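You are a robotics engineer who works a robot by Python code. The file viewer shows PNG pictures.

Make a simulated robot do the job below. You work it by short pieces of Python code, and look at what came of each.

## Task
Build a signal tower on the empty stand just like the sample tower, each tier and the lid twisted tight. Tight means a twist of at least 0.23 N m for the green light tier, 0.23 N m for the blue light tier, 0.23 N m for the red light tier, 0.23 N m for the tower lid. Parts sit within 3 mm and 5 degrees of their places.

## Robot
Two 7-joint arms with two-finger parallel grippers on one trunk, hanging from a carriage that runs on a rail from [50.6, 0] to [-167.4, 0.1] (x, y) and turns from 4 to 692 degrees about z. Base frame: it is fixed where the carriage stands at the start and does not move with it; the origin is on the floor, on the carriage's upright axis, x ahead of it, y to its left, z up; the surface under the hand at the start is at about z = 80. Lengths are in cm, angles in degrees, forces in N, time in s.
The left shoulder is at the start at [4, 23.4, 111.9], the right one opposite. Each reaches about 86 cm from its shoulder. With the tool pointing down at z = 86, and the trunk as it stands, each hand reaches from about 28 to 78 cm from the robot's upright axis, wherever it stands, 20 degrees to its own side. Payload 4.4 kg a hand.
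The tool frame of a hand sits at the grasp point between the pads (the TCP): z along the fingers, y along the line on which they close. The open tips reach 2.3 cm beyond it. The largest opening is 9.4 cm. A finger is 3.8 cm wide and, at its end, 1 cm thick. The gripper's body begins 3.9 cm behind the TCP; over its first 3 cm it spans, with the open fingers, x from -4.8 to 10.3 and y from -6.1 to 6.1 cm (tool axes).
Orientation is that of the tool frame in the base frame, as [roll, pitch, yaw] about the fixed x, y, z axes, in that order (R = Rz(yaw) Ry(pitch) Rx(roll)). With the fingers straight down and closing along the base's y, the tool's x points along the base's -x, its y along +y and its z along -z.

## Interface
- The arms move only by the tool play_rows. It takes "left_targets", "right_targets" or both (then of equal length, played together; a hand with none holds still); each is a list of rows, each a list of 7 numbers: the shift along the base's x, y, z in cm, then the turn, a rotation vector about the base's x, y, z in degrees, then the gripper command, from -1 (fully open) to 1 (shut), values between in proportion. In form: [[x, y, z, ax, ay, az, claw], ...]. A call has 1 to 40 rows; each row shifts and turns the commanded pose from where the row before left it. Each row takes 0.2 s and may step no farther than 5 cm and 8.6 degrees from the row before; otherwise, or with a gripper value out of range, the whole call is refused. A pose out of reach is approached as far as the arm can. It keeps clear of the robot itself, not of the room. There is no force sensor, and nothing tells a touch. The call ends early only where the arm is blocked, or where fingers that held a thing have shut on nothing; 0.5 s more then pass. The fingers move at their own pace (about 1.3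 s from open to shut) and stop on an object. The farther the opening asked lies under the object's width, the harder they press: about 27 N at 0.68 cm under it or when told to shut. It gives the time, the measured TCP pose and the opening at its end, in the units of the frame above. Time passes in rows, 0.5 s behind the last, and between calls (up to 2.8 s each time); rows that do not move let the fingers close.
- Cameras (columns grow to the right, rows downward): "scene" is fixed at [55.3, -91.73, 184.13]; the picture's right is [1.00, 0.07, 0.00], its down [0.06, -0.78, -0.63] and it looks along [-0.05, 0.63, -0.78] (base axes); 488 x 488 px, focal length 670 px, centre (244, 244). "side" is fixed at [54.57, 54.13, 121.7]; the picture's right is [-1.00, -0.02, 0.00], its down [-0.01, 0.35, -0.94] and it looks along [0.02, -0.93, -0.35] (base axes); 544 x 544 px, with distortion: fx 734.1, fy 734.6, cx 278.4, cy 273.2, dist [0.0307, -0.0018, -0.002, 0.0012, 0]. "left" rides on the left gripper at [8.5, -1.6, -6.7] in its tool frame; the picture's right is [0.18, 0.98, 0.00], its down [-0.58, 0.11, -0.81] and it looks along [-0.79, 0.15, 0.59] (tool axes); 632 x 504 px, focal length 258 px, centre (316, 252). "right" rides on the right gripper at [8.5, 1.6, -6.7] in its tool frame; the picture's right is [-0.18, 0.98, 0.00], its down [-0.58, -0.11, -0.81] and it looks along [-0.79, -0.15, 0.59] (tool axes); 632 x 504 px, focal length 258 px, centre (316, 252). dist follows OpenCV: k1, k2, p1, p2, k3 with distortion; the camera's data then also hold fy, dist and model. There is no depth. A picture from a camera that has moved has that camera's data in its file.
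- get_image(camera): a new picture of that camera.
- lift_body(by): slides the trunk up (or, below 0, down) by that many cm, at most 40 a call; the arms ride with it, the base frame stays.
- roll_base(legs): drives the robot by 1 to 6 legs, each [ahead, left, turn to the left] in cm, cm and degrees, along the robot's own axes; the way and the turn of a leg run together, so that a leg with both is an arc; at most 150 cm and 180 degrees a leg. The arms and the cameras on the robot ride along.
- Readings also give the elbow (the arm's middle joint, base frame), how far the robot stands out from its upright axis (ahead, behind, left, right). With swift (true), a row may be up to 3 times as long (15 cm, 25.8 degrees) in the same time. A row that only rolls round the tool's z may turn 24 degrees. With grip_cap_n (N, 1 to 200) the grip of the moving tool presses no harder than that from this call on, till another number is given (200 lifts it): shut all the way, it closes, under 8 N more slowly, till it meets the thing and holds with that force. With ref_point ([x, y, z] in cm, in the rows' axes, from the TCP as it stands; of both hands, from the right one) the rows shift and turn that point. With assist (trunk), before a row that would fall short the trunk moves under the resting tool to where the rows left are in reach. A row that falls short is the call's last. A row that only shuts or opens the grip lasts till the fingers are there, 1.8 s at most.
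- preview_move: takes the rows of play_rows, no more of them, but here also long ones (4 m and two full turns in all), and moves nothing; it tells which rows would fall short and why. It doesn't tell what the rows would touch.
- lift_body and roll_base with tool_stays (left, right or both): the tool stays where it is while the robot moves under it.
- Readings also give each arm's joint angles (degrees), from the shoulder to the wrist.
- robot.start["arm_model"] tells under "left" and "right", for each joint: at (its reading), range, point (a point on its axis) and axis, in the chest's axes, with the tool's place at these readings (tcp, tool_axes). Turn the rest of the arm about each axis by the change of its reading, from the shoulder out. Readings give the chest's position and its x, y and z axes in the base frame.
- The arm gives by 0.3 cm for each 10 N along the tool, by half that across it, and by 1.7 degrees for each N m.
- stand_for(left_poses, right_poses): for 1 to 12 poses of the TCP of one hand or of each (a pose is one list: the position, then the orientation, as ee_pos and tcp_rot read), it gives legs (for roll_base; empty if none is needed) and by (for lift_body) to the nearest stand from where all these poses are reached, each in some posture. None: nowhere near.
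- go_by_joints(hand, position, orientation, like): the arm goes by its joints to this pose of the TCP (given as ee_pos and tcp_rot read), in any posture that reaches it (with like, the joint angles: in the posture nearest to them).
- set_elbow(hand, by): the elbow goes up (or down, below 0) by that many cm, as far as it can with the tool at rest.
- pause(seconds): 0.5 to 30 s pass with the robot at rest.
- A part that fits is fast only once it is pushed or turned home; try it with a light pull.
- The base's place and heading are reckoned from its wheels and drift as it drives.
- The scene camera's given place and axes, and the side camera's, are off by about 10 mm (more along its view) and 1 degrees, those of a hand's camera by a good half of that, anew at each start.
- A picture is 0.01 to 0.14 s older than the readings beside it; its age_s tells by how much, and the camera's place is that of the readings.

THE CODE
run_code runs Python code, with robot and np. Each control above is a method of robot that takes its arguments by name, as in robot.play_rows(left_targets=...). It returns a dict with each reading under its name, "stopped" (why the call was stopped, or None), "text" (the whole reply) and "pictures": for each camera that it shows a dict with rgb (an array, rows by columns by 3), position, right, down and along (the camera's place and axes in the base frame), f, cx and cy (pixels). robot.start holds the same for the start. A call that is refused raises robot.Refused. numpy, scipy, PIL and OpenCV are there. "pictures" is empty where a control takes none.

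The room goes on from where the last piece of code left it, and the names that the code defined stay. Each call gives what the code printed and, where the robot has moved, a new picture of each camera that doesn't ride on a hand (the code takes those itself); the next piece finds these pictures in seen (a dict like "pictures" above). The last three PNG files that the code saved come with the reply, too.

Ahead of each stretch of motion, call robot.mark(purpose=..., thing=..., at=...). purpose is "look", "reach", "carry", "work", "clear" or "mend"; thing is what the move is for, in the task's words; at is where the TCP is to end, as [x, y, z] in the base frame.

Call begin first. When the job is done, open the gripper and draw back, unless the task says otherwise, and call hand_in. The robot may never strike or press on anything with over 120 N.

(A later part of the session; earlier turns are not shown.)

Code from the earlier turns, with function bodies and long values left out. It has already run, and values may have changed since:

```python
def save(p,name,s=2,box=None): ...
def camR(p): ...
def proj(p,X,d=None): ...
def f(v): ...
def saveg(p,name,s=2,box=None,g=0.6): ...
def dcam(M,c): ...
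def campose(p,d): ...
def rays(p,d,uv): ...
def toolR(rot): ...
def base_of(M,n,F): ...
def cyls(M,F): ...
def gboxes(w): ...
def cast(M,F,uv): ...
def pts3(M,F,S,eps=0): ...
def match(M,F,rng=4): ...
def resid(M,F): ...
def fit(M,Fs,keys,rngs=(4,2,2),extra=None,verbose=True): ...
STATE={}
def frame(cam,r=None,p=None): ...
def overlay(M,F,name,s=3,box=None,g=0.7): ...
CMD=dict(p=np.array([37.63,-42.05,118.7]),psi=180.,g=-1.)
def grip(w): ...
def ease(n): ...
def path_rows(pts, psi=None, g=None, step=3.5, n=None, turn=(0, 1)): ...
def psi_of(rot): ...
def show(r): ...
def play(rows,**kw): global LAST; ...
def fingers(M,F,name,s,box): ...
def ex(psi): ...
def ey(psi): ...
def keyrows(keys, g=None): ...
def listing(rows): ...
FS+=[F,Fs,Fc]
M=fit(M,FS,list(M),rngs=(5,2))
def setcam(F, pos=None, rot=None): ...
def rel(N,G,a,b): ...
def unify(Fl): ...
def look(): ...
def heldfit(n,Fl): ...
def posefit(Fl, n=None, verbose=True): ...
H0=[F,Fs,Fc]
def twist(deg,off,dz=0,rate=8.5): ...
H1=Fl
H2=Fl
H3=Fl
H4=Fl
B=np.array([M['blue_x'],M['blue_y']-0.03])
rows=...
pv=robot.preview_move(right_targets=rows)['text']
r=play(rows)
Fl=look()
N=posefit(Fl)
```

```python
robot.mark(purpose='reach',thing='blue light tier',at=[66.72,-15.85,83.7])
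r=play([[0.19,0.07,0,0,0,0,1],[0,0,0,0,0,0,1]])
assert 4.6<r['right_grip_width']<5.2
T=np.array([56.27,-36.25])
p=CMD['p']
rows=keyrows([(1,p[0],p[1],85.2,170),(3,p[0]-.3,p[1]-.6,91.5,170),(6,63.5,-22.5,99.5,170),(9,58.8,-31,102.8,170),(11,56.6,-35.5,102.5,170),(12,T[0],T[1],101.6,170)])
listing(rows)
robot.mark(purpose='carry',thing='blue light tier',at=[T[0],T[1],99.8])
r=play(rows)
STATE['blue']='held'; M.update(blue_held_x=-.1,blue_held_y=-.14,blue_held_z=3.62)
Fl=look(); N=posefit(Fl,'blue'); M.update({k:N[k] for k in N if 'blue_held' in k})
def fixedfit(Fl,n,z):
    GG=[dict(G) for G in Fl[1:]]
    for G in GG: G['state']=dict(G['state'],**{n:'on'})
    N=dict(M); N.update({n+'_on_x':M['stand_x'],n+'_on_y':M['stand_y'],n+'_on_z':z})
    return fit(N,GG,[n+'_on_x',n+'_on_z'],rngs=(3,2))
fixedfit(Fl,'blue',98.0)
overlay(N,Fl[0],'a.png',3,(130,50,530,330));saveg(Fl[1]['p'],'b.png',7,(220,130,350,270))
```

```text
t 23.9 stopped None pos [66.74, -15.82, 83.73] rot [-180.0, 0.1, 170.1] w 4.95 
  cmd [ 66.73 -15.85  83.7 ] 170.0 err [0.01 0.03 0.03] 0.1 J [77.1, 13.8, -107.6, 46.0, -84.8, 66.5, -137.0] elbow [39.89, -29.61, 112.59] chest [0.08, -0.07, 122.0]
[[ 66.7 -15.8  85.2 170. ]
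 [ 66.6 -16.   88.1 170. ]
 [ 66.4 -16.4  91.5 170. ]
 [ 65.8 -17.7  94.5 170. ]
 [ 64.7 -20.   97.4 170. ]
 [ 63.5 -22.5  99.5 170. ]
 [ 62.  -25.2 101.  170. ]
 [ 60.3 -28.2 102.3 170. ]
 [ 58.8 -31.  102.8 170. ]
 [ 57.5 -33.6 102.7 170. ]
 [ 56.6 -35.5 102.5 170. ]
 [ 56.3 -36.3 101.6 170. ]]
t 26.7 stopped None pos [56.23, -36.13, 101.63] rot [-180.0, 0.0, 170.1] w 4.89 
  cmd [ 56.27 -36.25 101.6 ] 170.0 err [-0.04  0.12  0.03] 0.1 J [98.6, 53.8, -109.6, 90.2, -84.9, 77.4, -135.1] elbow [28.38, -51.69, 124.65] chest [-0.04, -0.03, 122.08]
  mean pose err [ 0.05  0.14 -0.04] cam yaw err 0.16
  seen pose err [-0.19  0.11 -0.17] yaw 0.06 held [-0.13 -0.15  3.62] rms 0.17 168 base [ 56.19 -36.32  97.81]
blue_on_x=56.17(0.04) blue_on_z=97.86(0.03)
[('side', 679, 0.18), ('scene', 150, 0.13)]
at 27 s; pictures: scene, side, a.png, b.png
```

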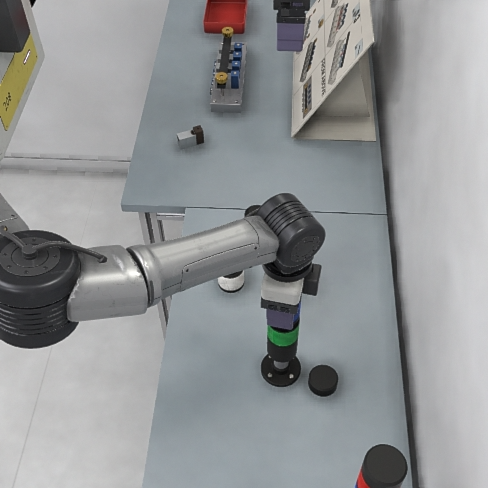

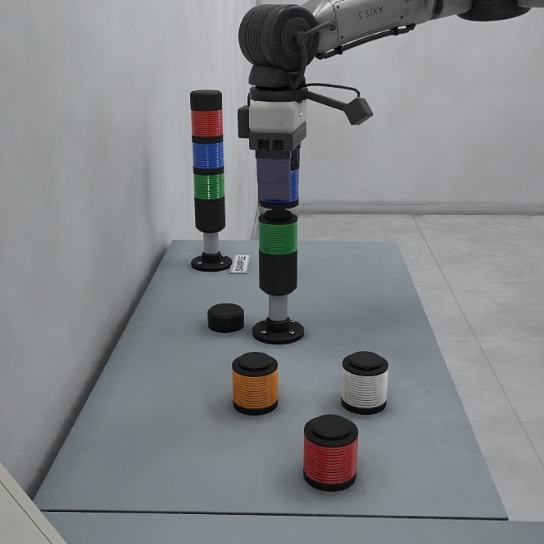

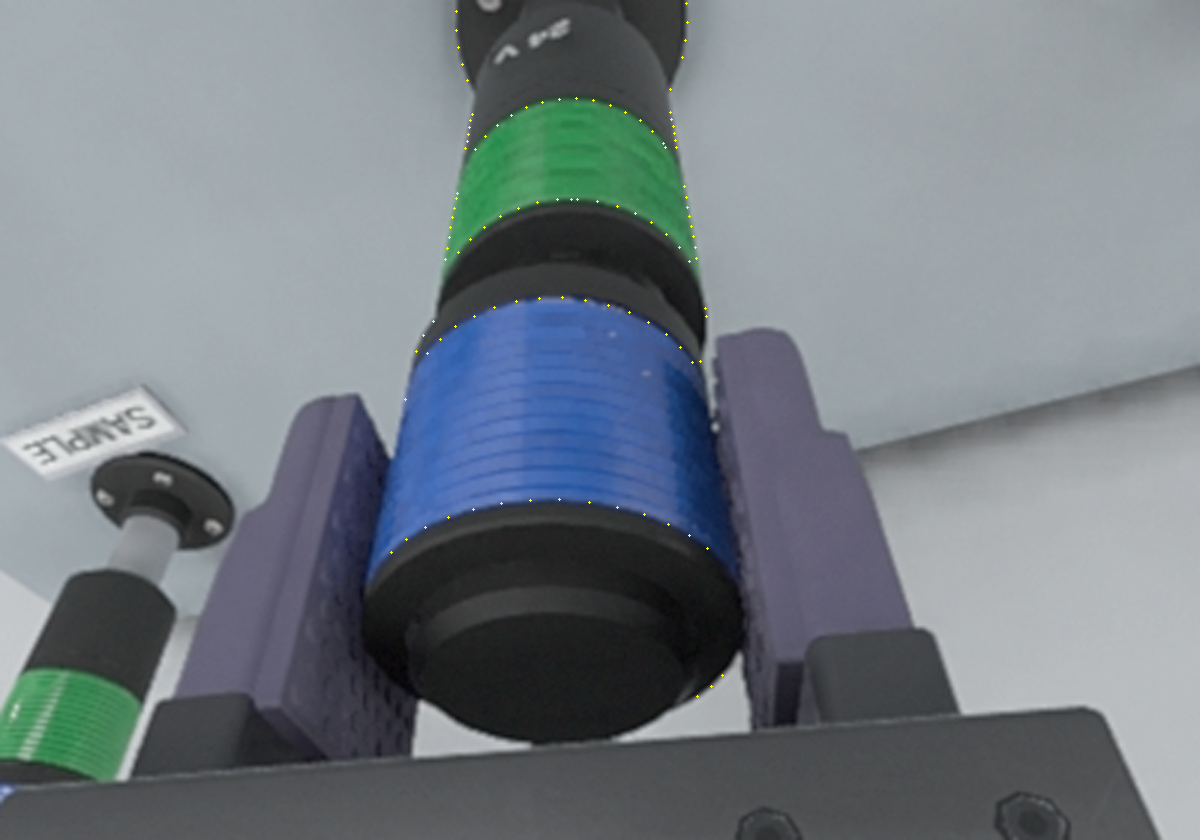

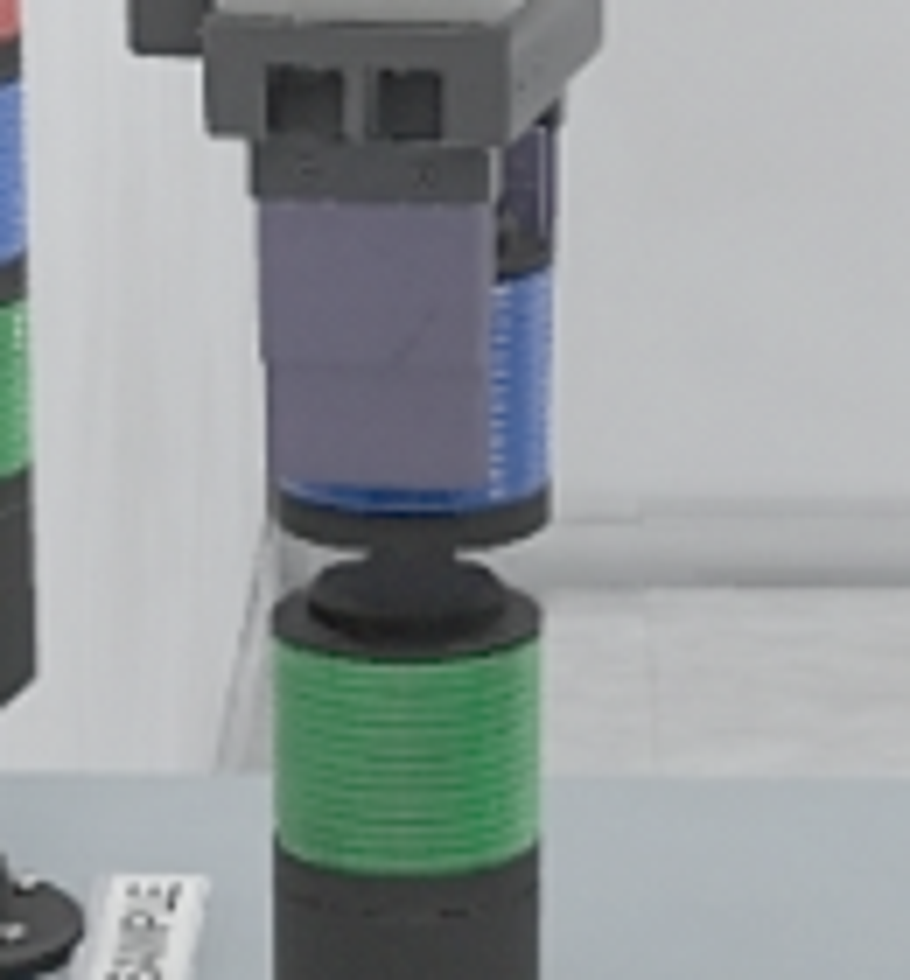

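```python
T=np.array([56.36,-36.11])
robot.mark(purpose='carry',thing='blue light tier',at=[T[0],T[1],99.8])
r=play(keyrows([(1,T[0]-.02,T[1]-.03,101.1,170),(2,T[0],T[1],100.6,170),(5,T[0],T[1],99.8,170)]))
Fl=look(); N=posefit(Fl,'blue'); K=fixedfit(Fl,'blue',96.4)
saveg(Fl[1]['p'],'c.png',7,(220,130,350,270))
assert K['blue_on_z']<96.55
robot.mark(purpose='work',thing='blue light tier',at=[T[0],T[1],99.8])
r=play(twist(108,0,rate=9))
Fl=look(); N=posefit(Fl,'blue'); K=fixedfit(Fl,'blue',96.2)
overlay(N,Fl[0],'a.png',3,(130,50,530,330));saveg(Fl[1]['p'],'b.png',7,(220,130,350,270))
```

```text
t 27.9 stopped None pos [56.31, -36.1, 100.11] rot [-180.0, 0.0, 170.1] w 4.89 
  cmd [ 56.36 -36.11  99.8 ] 170.0 err [-0.05  0.01  0.31] 0.1 J [97.0, 53.2, -109.8, 89.7, -85.6, 76.1, -135.0] elbow [28.99, -51.75, 123.94] chest [-0.03, -0.03, 122.1]
  mean pose err [-0.04  0.06  0.34] cam yaw err 0.08
  seen pose err [-0.17  0.14  0.19] yaw 0.11 held [-0.14 -0.15  3.65] rms 0.18 164 base [ 56.3  -36.14  96.34]
blue_on_x=56.26(0.04) blue_on_z=96.36(0.04)
[('side', 646, 0.16), ('scene', 138, 0.13)]
t 30.7 stopped None pos [56.25, -36.12, 99.93] rot [-180.0, 0.3, 62.8] w 4.96 
  cmd [ 56.36 -36.11  99.8 ] 62.0 err [-0.11 -0.01  0.13] 0.8 J [98.7, 52.9, -112.7, 89.7, -84.5, 74.6, -27.7] elbow [28.86, -51.43, 124.69] chest [-0.03, -0.05, 122.03]
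  mean pose err [-0.16 -0.04  0.15] cam yaw err 0.65
  seen pose err [ 0.04 -0.07 -0.05] yaw 0.96 held [-0.02 -0.17  3.61] rms 0.26 164 base [ 56.23 -36.15  96.14]
blue_on_x=56.25(0.04) blue_on_z=96.17(0.02)
[('side', 688, 0.17), ('scene', 189, 0.15)]
at 31 s; pictures: scene, side, c.png, a.png, b.png
```

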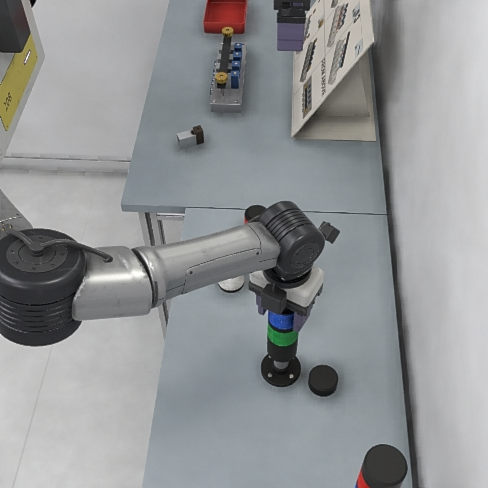

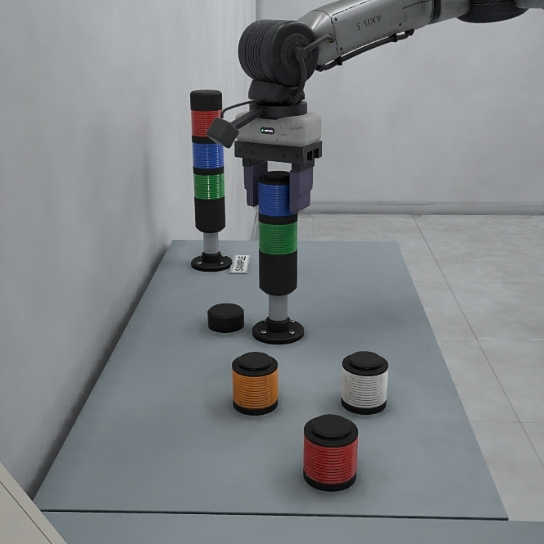

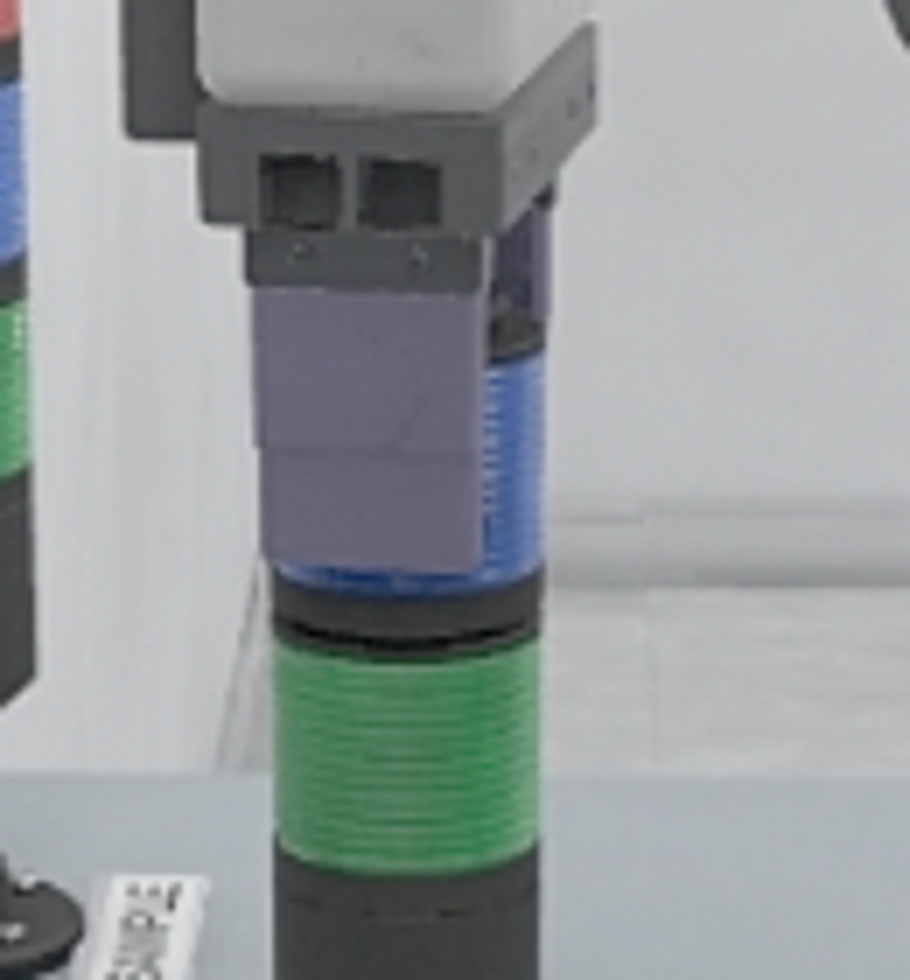

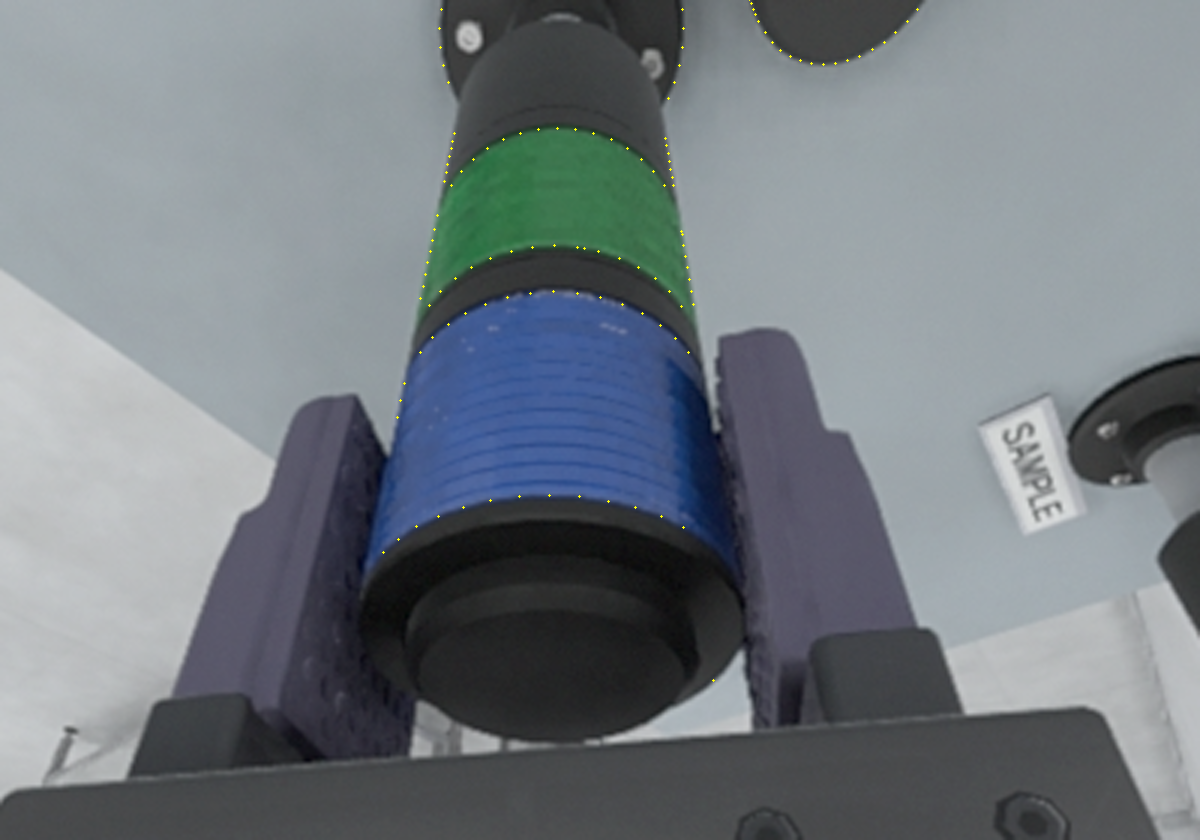

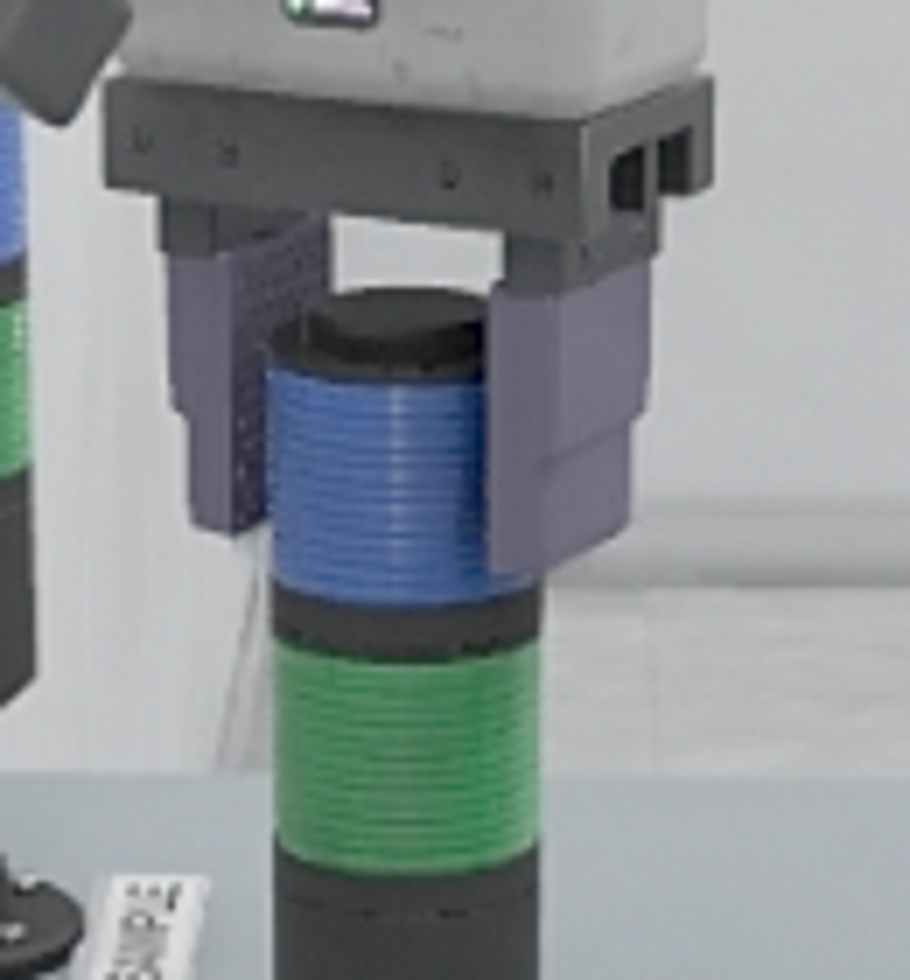

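```python
robot.mark(purpose='work',thing='blue light tier',at=[T[0],T[1],100.2])
r=play([[0,0,0.2,0,0,0,1]]*2)
Fl=look(); K=fixedfit(Fl,'blue',96.2); assert K['blue_on_z']<96.27
STATE['blue']='on'; M.update(blue_on_x=M['stand_x'],blue_on_y=M['stand_y'],blue_on_z=96.16)
robot.mark(purpose='clear',thing='blue light tier',at=[57,-33.5,104.6])
r=play([[0,0,0,0,0,0,grip(8)]])
B=np.array([50.6,-4.82])
rows=keyrows([(1,56.42,-35.95,101.8,62),(3,56.9,-33.6,104.9,68),(9,53.5,-15.5,98.5,119),(13,B[0]+.2,B[1]-.8,91,153),(15,B[0],B[1],87.2,170),(16,B[0],B[1],85.4,170),(18,B[0],B[1],83.7,170)])
listing(rows); pv=robot.preview_move(right_targets=rows)['text']; print(pv); assert 'every row is in reach' in pv and r['right_grip_width']>7.5
robot.mark(purpose='reach',thing='red light tier',at=[B[0],B[1],83.7])
r=play(rows)
Fl=look(); N=posefit(Fl); print('red in tool',(base_of(M,'red',Fl[0])-Fl[0]['pos'])@toolR(Fl[0]['rot']))
overlay(N,Fl[0],'a.png',2)
fit(M,Fl[1:],['blue_on_x','blue_on_y','blue_on_z','green_on_z'],rngs=(3,2));
```

```text
t 31.3 stopped None pos [56.25, -36.12, 99.93] rot [-180.0, 0.1, 62.6] w 4.97 
  cmd [ 56.36 -36.11 100.2 ] 62.0 err [-0.11 -0.01 -0.27] 0.6 J [98.7, 52.9, -112.6, 89.6, -84.5, 74.6, -27.7] elbow [28.86, -51.43, 124.69] chest [0.0, -0.06, 122.09]
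  mean pose err [-0.07 -0.03 -0.29] cam yaw err 0.61
blue_on_x=56.25(0.04) blue_on_z=96.17(0.02)
[('side', 687, 0.16), ('scene', 189, 0.15)]
t 32.3 stopped None pos [56.48, -36.19, 100.27] rot [-180.0, 0.0, 62.0] w 8.05 
  cmd [ 56.36 -36.11 100.2 ] 62.0 err [ 0.12 -0.08  0.07] 0.0 J [99.0, 52.9, -112.5, 89.6, -84.3, 74.8, -27.2] elbow [28.67, -51.3, 124.68] chest [0.05, -0.08, 122.11]
[[ 56.4 -36.  101.8  62. ]
 [ 56.7 -35.1 103.7  65. ]
 [ 56.9 -33.6 104.9  68. ]
 [ 56.7 -31.5 104.6  76.5]
 [ 56.3 -28.7 103.9  85. ]
 [ 55.7 -25.4 102.7  93.5]
 [ 54.9 -21.9 101.4 102. ]
 [ 54.2 -18.5  99.9 110.5]
 [ 53.5 -15.5  98.5 119. ]
 [ 52.8 -12.6  96.9 127.5]
 [ 51.9  -9.5  95.  136. ]
 [ 51.2  -7.   93.  144.5]
 [ 50.8  -5.6  91.  153. ]
 [ 50.7  -5.1  89.1 161.5]
 [ 50.6  -4.8  87.2 170. ]
 [ 50.6  -4.8  85.4 170. ]
 [ 50.6  -4.8  84.3 170. ]
 [ 50.6  -4.8  83.7 170. ]]
every row is in reach
t 36.3 stopped None pos [50.68, -4.78, 83.72] rot [-179.9, -0.3, 169.8] w 8.05 
  cmd [50.6  -4.82 83.7 ] 170.0 err [0.08 0.04 0.02] -0.2 J [81.8, 17.0, -115.2, 87.9, -97.6, 62.5, -95.3] elbow [40.08, -31.59, 115.42] chest [0.04, -0.08, 122.07]
  mean pose err [ 0.09 -0.05  0.03] cam yaw err -0.26
  seen pose err [-0.23 -0.05 -0.  ] yaw -0.34 held [] rms 0.36 187 base 
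red in tool [-0.06667213  0.04291097  3.65881272]
blue_on_x=56.29(0.02) blue_on_y=-36.12(0.03) blue_on_z=96.19(0.02) green_on_z=91.19(0.05)
[('side', 196, 0.19), ('scene', 455, 0.16)]
at 36 s; pictures: scene, side, a.png
```

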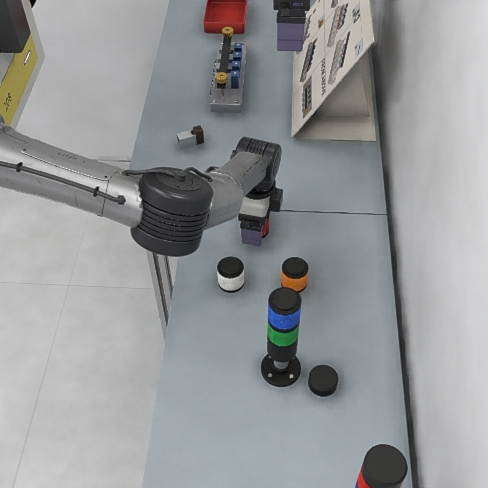

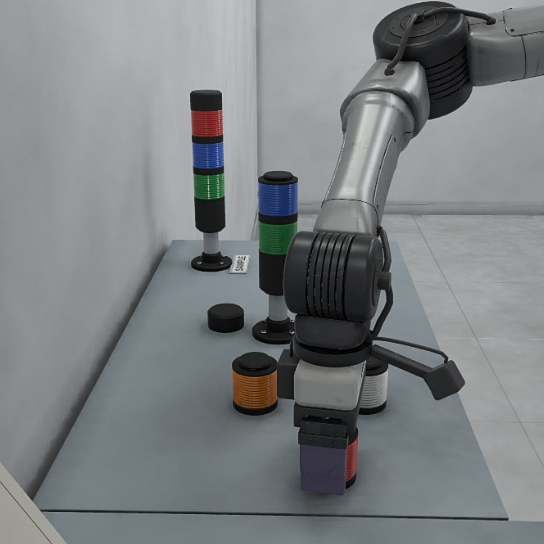

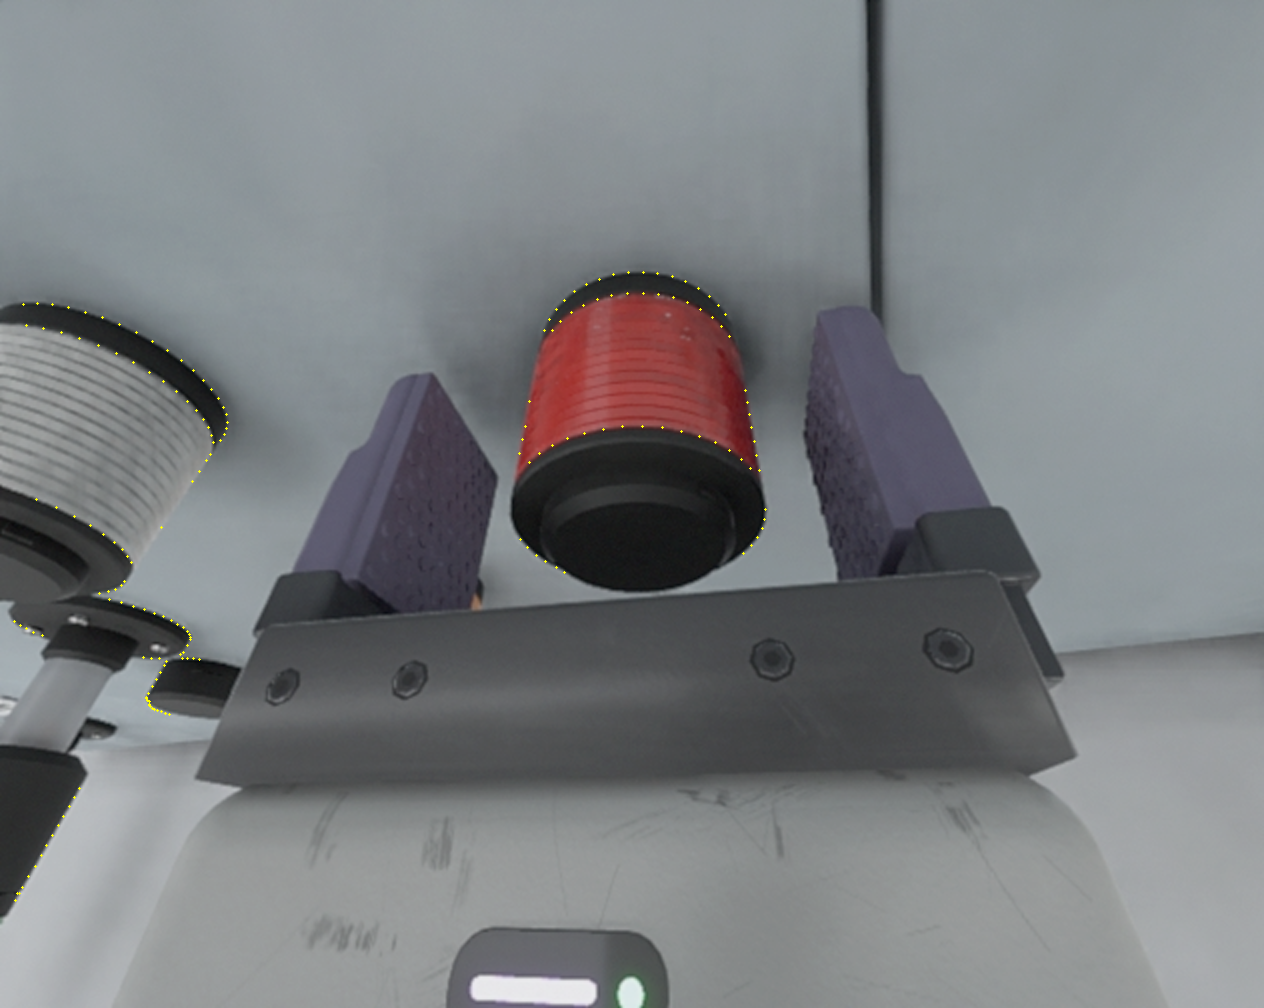

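```python
robot.mark(purpose='reach',thing='red light tier',at=[50.6,-4.68,83.7])
r=play([[0,0.14,0,0,0,0,1],[0,0,0,0,0,0,1]])
assert 4.6<r['right_grip_width']<5.2
T=np.array([56.36,-36.11]); p=CMD['p']
rows=keyrows([(1,p[0],p[1],85.2,170),(3,p[0]+.2,p[1]-1.2,91.5,170),(7,53,-17,101.3,170),(11,55.3,-29.5,107.5,170),(13,56.15,-34.8,107.7,170),(15,T[0],T[1],106.6,170)])
listing(rows); pv=robot.preview_move(right_targets=rows)['text']; print(pv); assert 'every row is in reach' in pv
robot.mark(purpose='carry',thing='red light tier',at=[T[0],T[1],104.8])
r=play(rows)
STATE['red']='held'; M.update(red_held_x=-.1,red_held_y=-.14,red_held_z=3.62)
Fl=look(); N=posefit(Fl,'red'); M.update({k:N[k] for k in N if 'red_held' in k})
fixedfit(Fl,'red',102.9)
overlay(N,Fl[0],'a.png',3,(130,50,530,330));saveg(Fl[1]['p'],'b.png',7,(220,90,350,230))
```

```text
t 37.6 stopped None pos [50.59, -4.79, 83.66] rot [-179.9, -0.3, 169.8] w 6.02 
  cmd [50.6  -4.68 83.7 ] 170.0 err [-0.01 -0.11 -0.04] -0.2 J [81.7, 16.7, -115.1, 87.8, -97.6, 62.5, -95.1] elbow [40.35, -31.33, 115.27] chest [0.04, -0.08, 122.07]
Traceback (most recent call last):
  File "code20", line 4, in <module>
    assert 4.6<r['right_grip_width']<5.2
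           ^^^^^^^^^^^^^^^^^^^^^^^^^^^^^
AssertionError
at 38 s; pictures: scene, side
```

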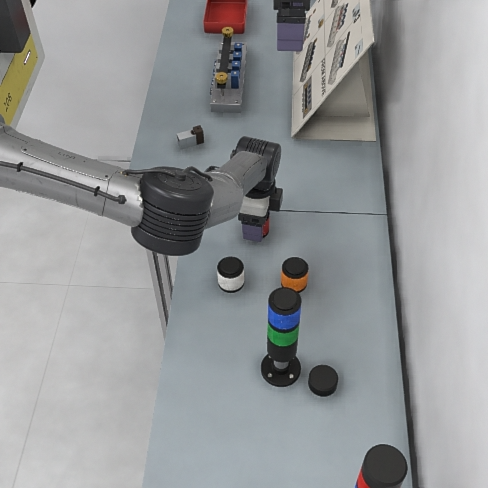

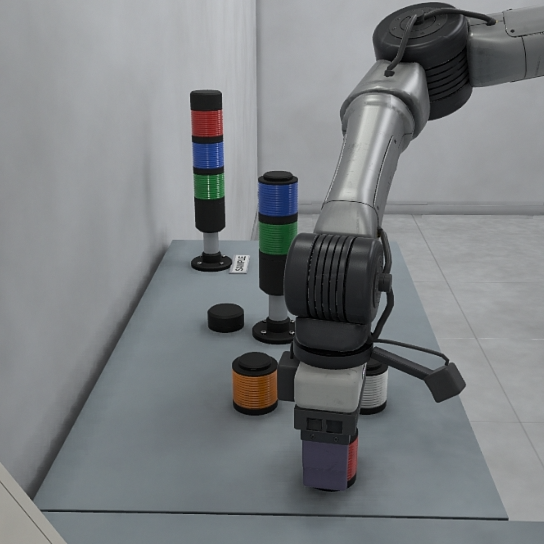

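```python
F=frame('right'); saveg(F['p'],'a.png',3,(130,50,530,330),g=.7)
```

```text
at 38 s; pictures: a.png
```

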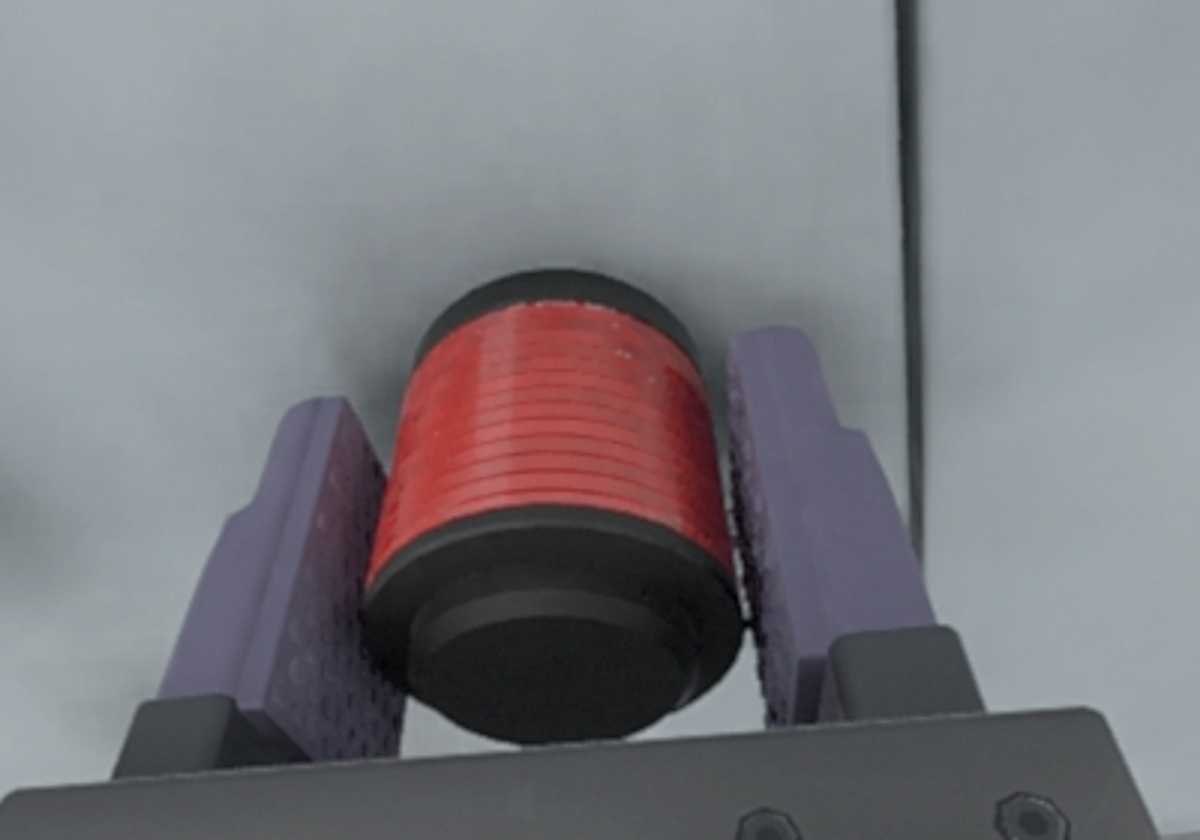

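```python
r=play([[0,0,0,0,0,0,1]]*2)
assert 4.6<r['right_grip_width']<5.1
T=np.array([56.36,-36.11]); p=CMD['p']
rows=keyrows([(1,p[0],p[1],85.2,170),(3,p[0]+.2,p[1]-1.2,91.5,170),(7,53,-17,101.3,170),(11,55.3,-29.5,107.5,170),(13,56.15,-34.8,107.7,170),(15,T[0],T[1],106.6,170)])
listing(rows); pv=robot.preview_move(right_targets=rows)['text']; print(pv); assert 'every row is in reach' in pv
robot.mark(purpose='carry',thing='red light tier',at=[T[0],T[1],104.8])
r=play(rows)
STATE['red']='held'; M.update(red_held_x=-.1,red_held_y=-.14,red_held_z=3.62)
Fl=look(); N=posefit(Fl,'red'); M.update({k:N[k] for k in N if 'red_held' in k})
fixedfit(Fl,'red',102.9)
overlay(N,Fl[0],'a.png',3,(130,50,530,330));saveg(Fl[1]['p'],'b.png',7,(220,90,350,230))
```

```text
t 38.4 stopped None pos [50.59, -4.79, 83.66] rot [-179.9, -0.3, 169.8] w 4.95 
  cmd [50.6  -4.68 83.7 ] 170.0 err [-0.01 -0.11 -0.04] -0.2 J [81.7, 16.7, -115.1, 87.8, -97.6, 62.5, -95.1] elbow [40.34, -31.72, 115.13] chest [0.04, -0.08, 122.07]
[[ 50.6  -4.7  85.2 170. ]
 [ 50.7  -5.   88.1 170. ]
 [ 50.8  -5.9  91.5 170. ]
 [ 51.1  -7.6  94.2 170. ]
 [ 51.7 -10.4  96.8 170. ]
 [ 52.4 -13.8  99.2 170. ]
 [ 53.  -17.  101.3 170. ]
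 [ 53.6 -20.1 103.3 170. ]
 [ 54.2 -23.3 105.3 170. ]
 [ 54.8 -26.5 106.8 170. ]
 [ 55.3 -29.5 107.5 170. ]
 [ 55.8 -32.6 107.6 170. ]
 [ 56.2 -34.8 107.7 170. ]
 [ 56.3 -35.7 107.4 170. ]
 [ 56.4 -36.1 106.6 170. ]]
every row is in reach
t 41.9 stopped None pos [56.45, -36.11, 106.55] rot [-180.0, 0.0, 169.9] w 4.95 
  cmd [ 56.36 -36.11 106.6 ] 170.0 err [ 0.09  0.   -0.05] -0.1 J [103.5, 53.9, -108.6, 90.3, -82.0, 82.5, -135.3] elbow [28.13, -51.88, 126.65] chest [-0.01, 0.07, 121.77]
  mean pose err [ 0.1   0.08 -0.05] cam yaw err -0.15
  seen pose err [-0.12  0.12 -0.2 ] yaw -0.2 held [-0.16 -0.16  3.6 ] rms 0.2 181 base [ 56.38 -36.17 102.8 ]
red_on_x=56.35(0.04) red_on_z=102.85(0.02)
[('side', 692, 0.19), ('scene', 249, 0.15)]
at 42 s; pictures: scene, side, a.png, b.png
```

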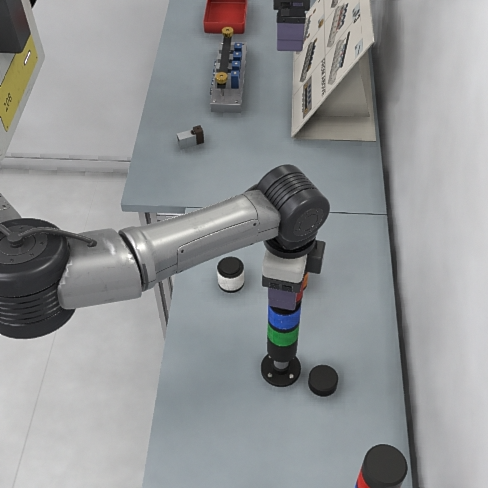

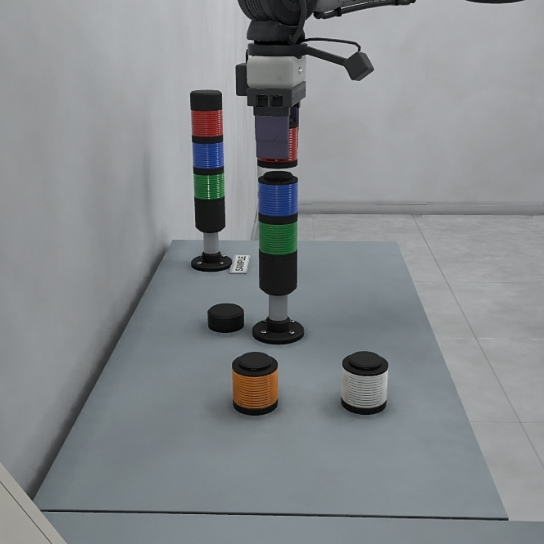

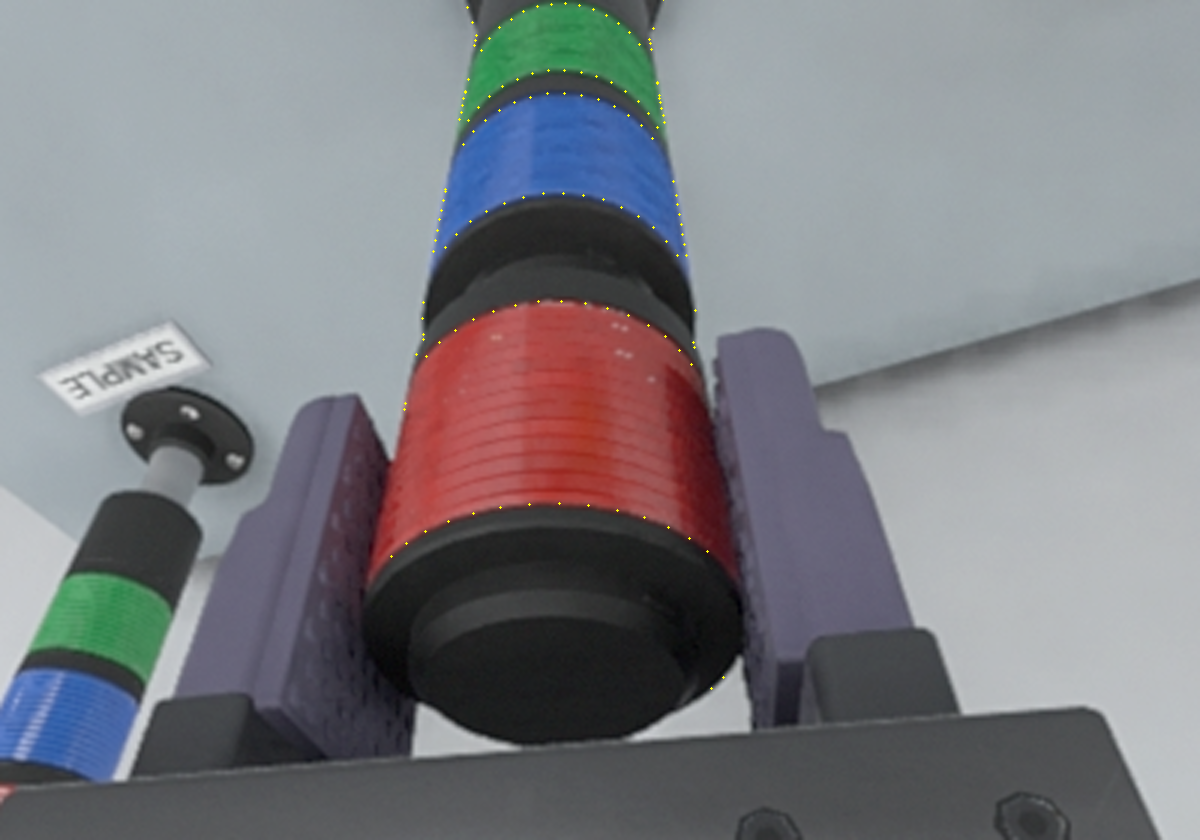

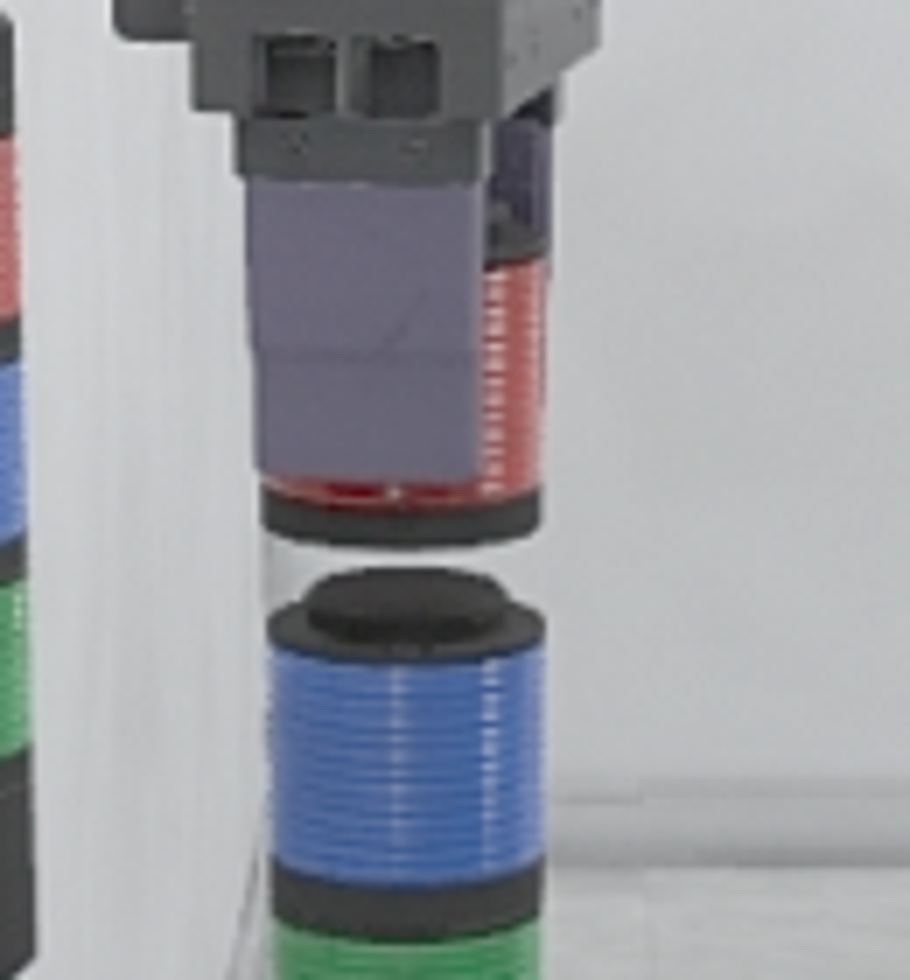

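```python
T=np.array([56.28,-36.09])
robot.mark(purpose='carry',thing='red light tier',at=[T[0],T[1],104.8])
r=play(keyrows([(1,T[0]+.02,T[1],106.1,170),(2,T[0],T[1],105.6,170),(5,T[0],T[1],104.8,170)]))
Fl=look(); N=posefit(Fl,'red'); K=fixedfit(Fl,'red',101.4)
assert K['red_on_z']<101.52
robot.mark(purpose='work',thing='red light tier',at=[T[0],T[1],104.8])
r=play(twist(108,0,rate=9))
Fl=look(); N=posefit(Fl,'red'); K=fixedfit(Fl,'red',101.2)
overlay(N,Fl[0],'a.png',3,(130,50,530,330));saveg(Fl[1]['p'],'b.png',7,(220,90,350,230))
```

```text
t 43.0 stopped None pos [56.3, -35.99, 105.15] rot [-179.9, -0.1, 169.9] w 4.95 
  cmd [ 56.28 -36.09 104.8 ] 170.0 err [0.02 0.1  0.35] -0.1 J [103.3, 53.6, -110.6, 90.5, -82.1, 80.3, -135.1] elbow [27.89, -51.68, 126.63] chest [-0.0, 0.04, 121.76]
  mean pose err [0.03 0.08 0.34] cam yaw err -0.04
  seen pose err [-0.13  0.14  0.13] yaw -0.16 held [-0.16 -0.15  3.6 ] rms 0.23 189 base [ 56.3  -36.13 101.33]
red_on_x=56.27(0.04) red_on_z=101.33(0.04)
[('side', 637, 0.18), ('scene', 243, 0.14)]
t 46.2 stopped None pos [56.31, -36.17, 104.95] rot [-180.0, 0.2, 62.5] w 4.95 
  cmd [ 56.28 -36.09 104.8 ] 62.0 err [ 0.03 -0.08  0.15] 0.5 J [105.2, 53.1, -114.1, 90.6, -81.0, 78.4, -27.7] elbow [28.06, -52.09, 127.37] chest [-0.01, 0.04, 121.82]
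  mean pose err [-0.05 -0.08  0.15] cam yaw err 0.38
  seen pose err [ 0.11 -0.11 -0.1 ] yaw 0.48 held [ 0.01 -0.16  3.55] rms 0.25 185 base [ 56.24 -36.14 101.15]
red_on_x=56.27(0.04) red_on_z=101.15(0.02)
[('side', 678, 0.18), ('scene', 284, 0.24)]
at 46 s; pictures: scene, side, a.png, b.png
```

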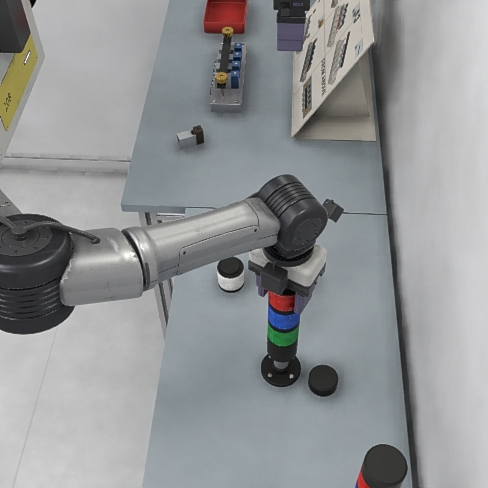

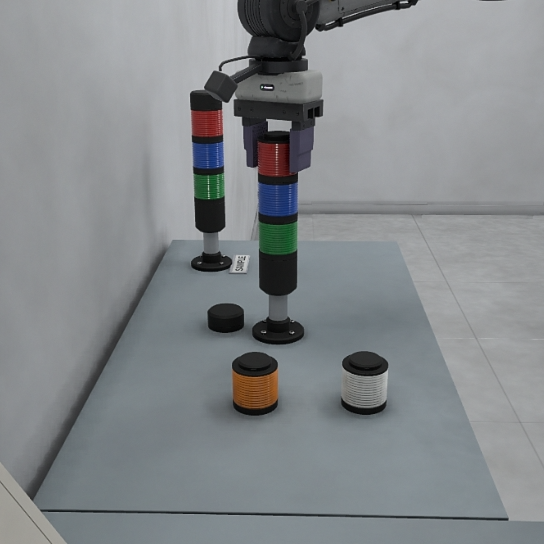

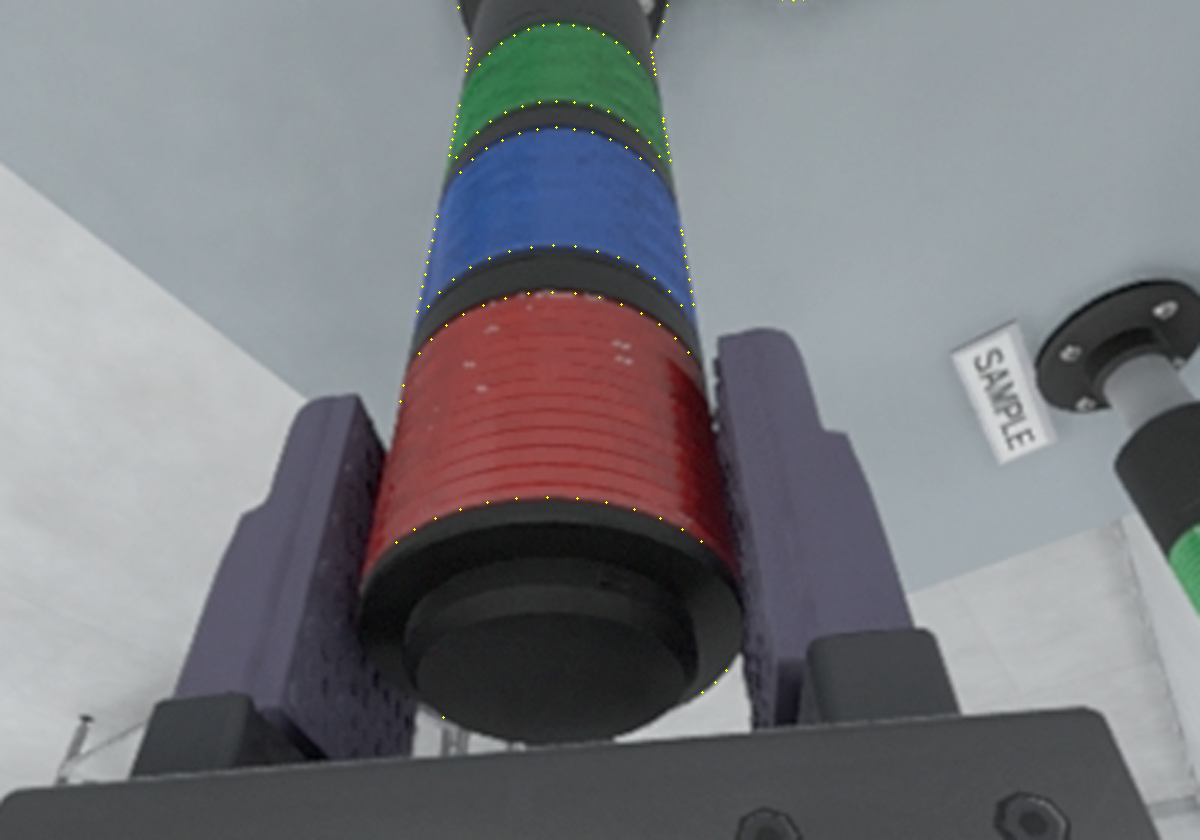

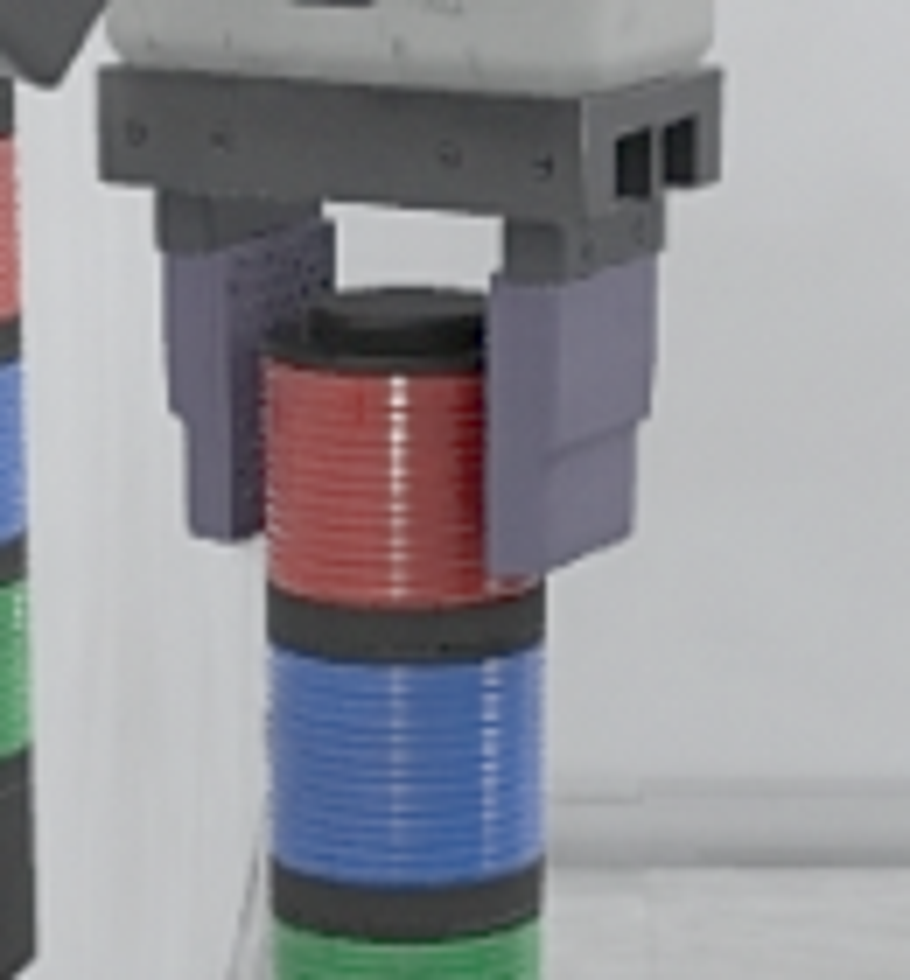

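```python
robot.mark(purpose='work',thing='red light tier',at=[T[0],T[1],105.2])
r=play(twist(10,0,rate=4),grip_cap_n=25)
Fl=look(); N=posefit(Fl,'red')
r=play([[0,0,0.2,0,0,0,1]]*2)
Fl=look(); K=fixedfit(Fl,'red',101.2)
def onz(F,uv,z):
    c,v=rays(F['p'],dcam(M,F['cam']),uv); return (c+v*((z-c[2])/v[:,2])[:,None]).round(1)
print('table edges',onz(FS[0],[(386,214),(410,470),(185,208),(143,480),(122,205)],80.04))
print('sample foot',onz(FS[1],[(211.5,263)],80.5),'sign foot',onz(FS[0],[(292,137),(375,141)],80.04))
c,v=rays(FS[3]['p'],dcam(M,'left'),[(490,280),(632,292)]); print('sign top',[(c+v*((x-c[0])/v[:,0])[:,None]).round(1) for x in (66,70,74)])
print(r['text'])
```

```text
t 47.2 stopped None pos [56.32, -36.14, 104.96] rot [-179.9, 0.0, 52.9] w 4.93 
  cmd [ 56.28 -36.09 104.8 ] 52.0 err [ 0.04 -0.05  0.16] 0.9 J [105.2, 53.2, -114.0, 90.6, -80.8, 78.3, -18.2] elbow [28.06, -52.09, 127.37] chest [0.02, 0.05, 121.82]
  mean pose err [ 0.03 -0.04  0.06] cam yaw err 0.75
  seen pose err [ 0.13 -0.07 -0.07] yaw 0.74 held [-0.05 -0.15  3.56] rms 0.27 207 base [ 56.24 -36.12 101.17]
t 47.8 stopped None pos [56.31, -36.13, 104.96] rot [-179.9, 0.0, 52.8] w 4.93 
  cmd [ 56.28 -36.09 105.2 ] 52.0 err [ 0.03 -0.04 -0.24] 0.8 J [105.2, 53.2, -114.0, 90.5, -80.8, 78.4, -18.2] elbow [28.06, -52.09, 127.37] chest [-0.02, 0.09, 121.8]
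  mean pose err [-0.01 -0.08 -0.28] cam yaw err 0.65
red_on_x=56.25(0.04) red_on_z=101.15(0.02)
[('side', 665, 0.17), ('scene', 271, 0.24)]
table edges [[ 76.8   0.9  80. ]
 [ 77.  -52.6  80. ]
 [ 35.1   0.4  80. ]
 [ 35.4 -56.7  80. ]
 [ 21.7   0.5  80. ]]
sample foot [[ 68.3 -62.8  80.5]] sign foot [[57.  23.4 80. ]
 [75.8 23.  80. ]]
sign top [array([[ 66. ,  18.8, 110.3],
       [ 66. ,  36.8, 110.1]]), array([[ 70. ,  23.4, 107.6],
       [ 70. ,  45.2, 107.4]]), array([[ 74. ,  28. , 104.9],
       [ 74. ,  53.7, 104.6]])]
t: 47.8
left_ee_pos: [55.56, -1.03, 126.74]
left_tcp_rot: [-180.0, 0.0, 180.0]
left_grip_width: 9.41
left_joint angles: [99.1, 6.1, -67.4, 70.5, 91.0, -115.2, 66.4]
left_elbow: [40.98, 24.66, 128.82]
right_ee_pos: [56.31, -36.13, 104.96]
right_tcp_rot: [-179.9, 0.0, 52.8]
right_grip_width: 4.93
right_joint angles: [105.2, 53.2, -114.0, 90.5, -80.8, 78.4, -18.2]
right_elbow: [28.06, -52.09, 127.37]
right joints allow a turn about the tool's z of: [190.0, -150.0]
trunk travel left (down, up): [-35.6, 41.4]
robot x, y, heading: [-0.34, -0.18, -0.1]
stands out: [65.7, 9.4, 32.6, 59.6]
chest position: [-0.02, 0.09, 121.8]
chest axes: [[1.0, 0.0001, -0.0001], [-0.0001, 1.0, 0.0002], [0.0001, -0.0002, 1.0]]
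at 48 s; pictures: scene, side
```

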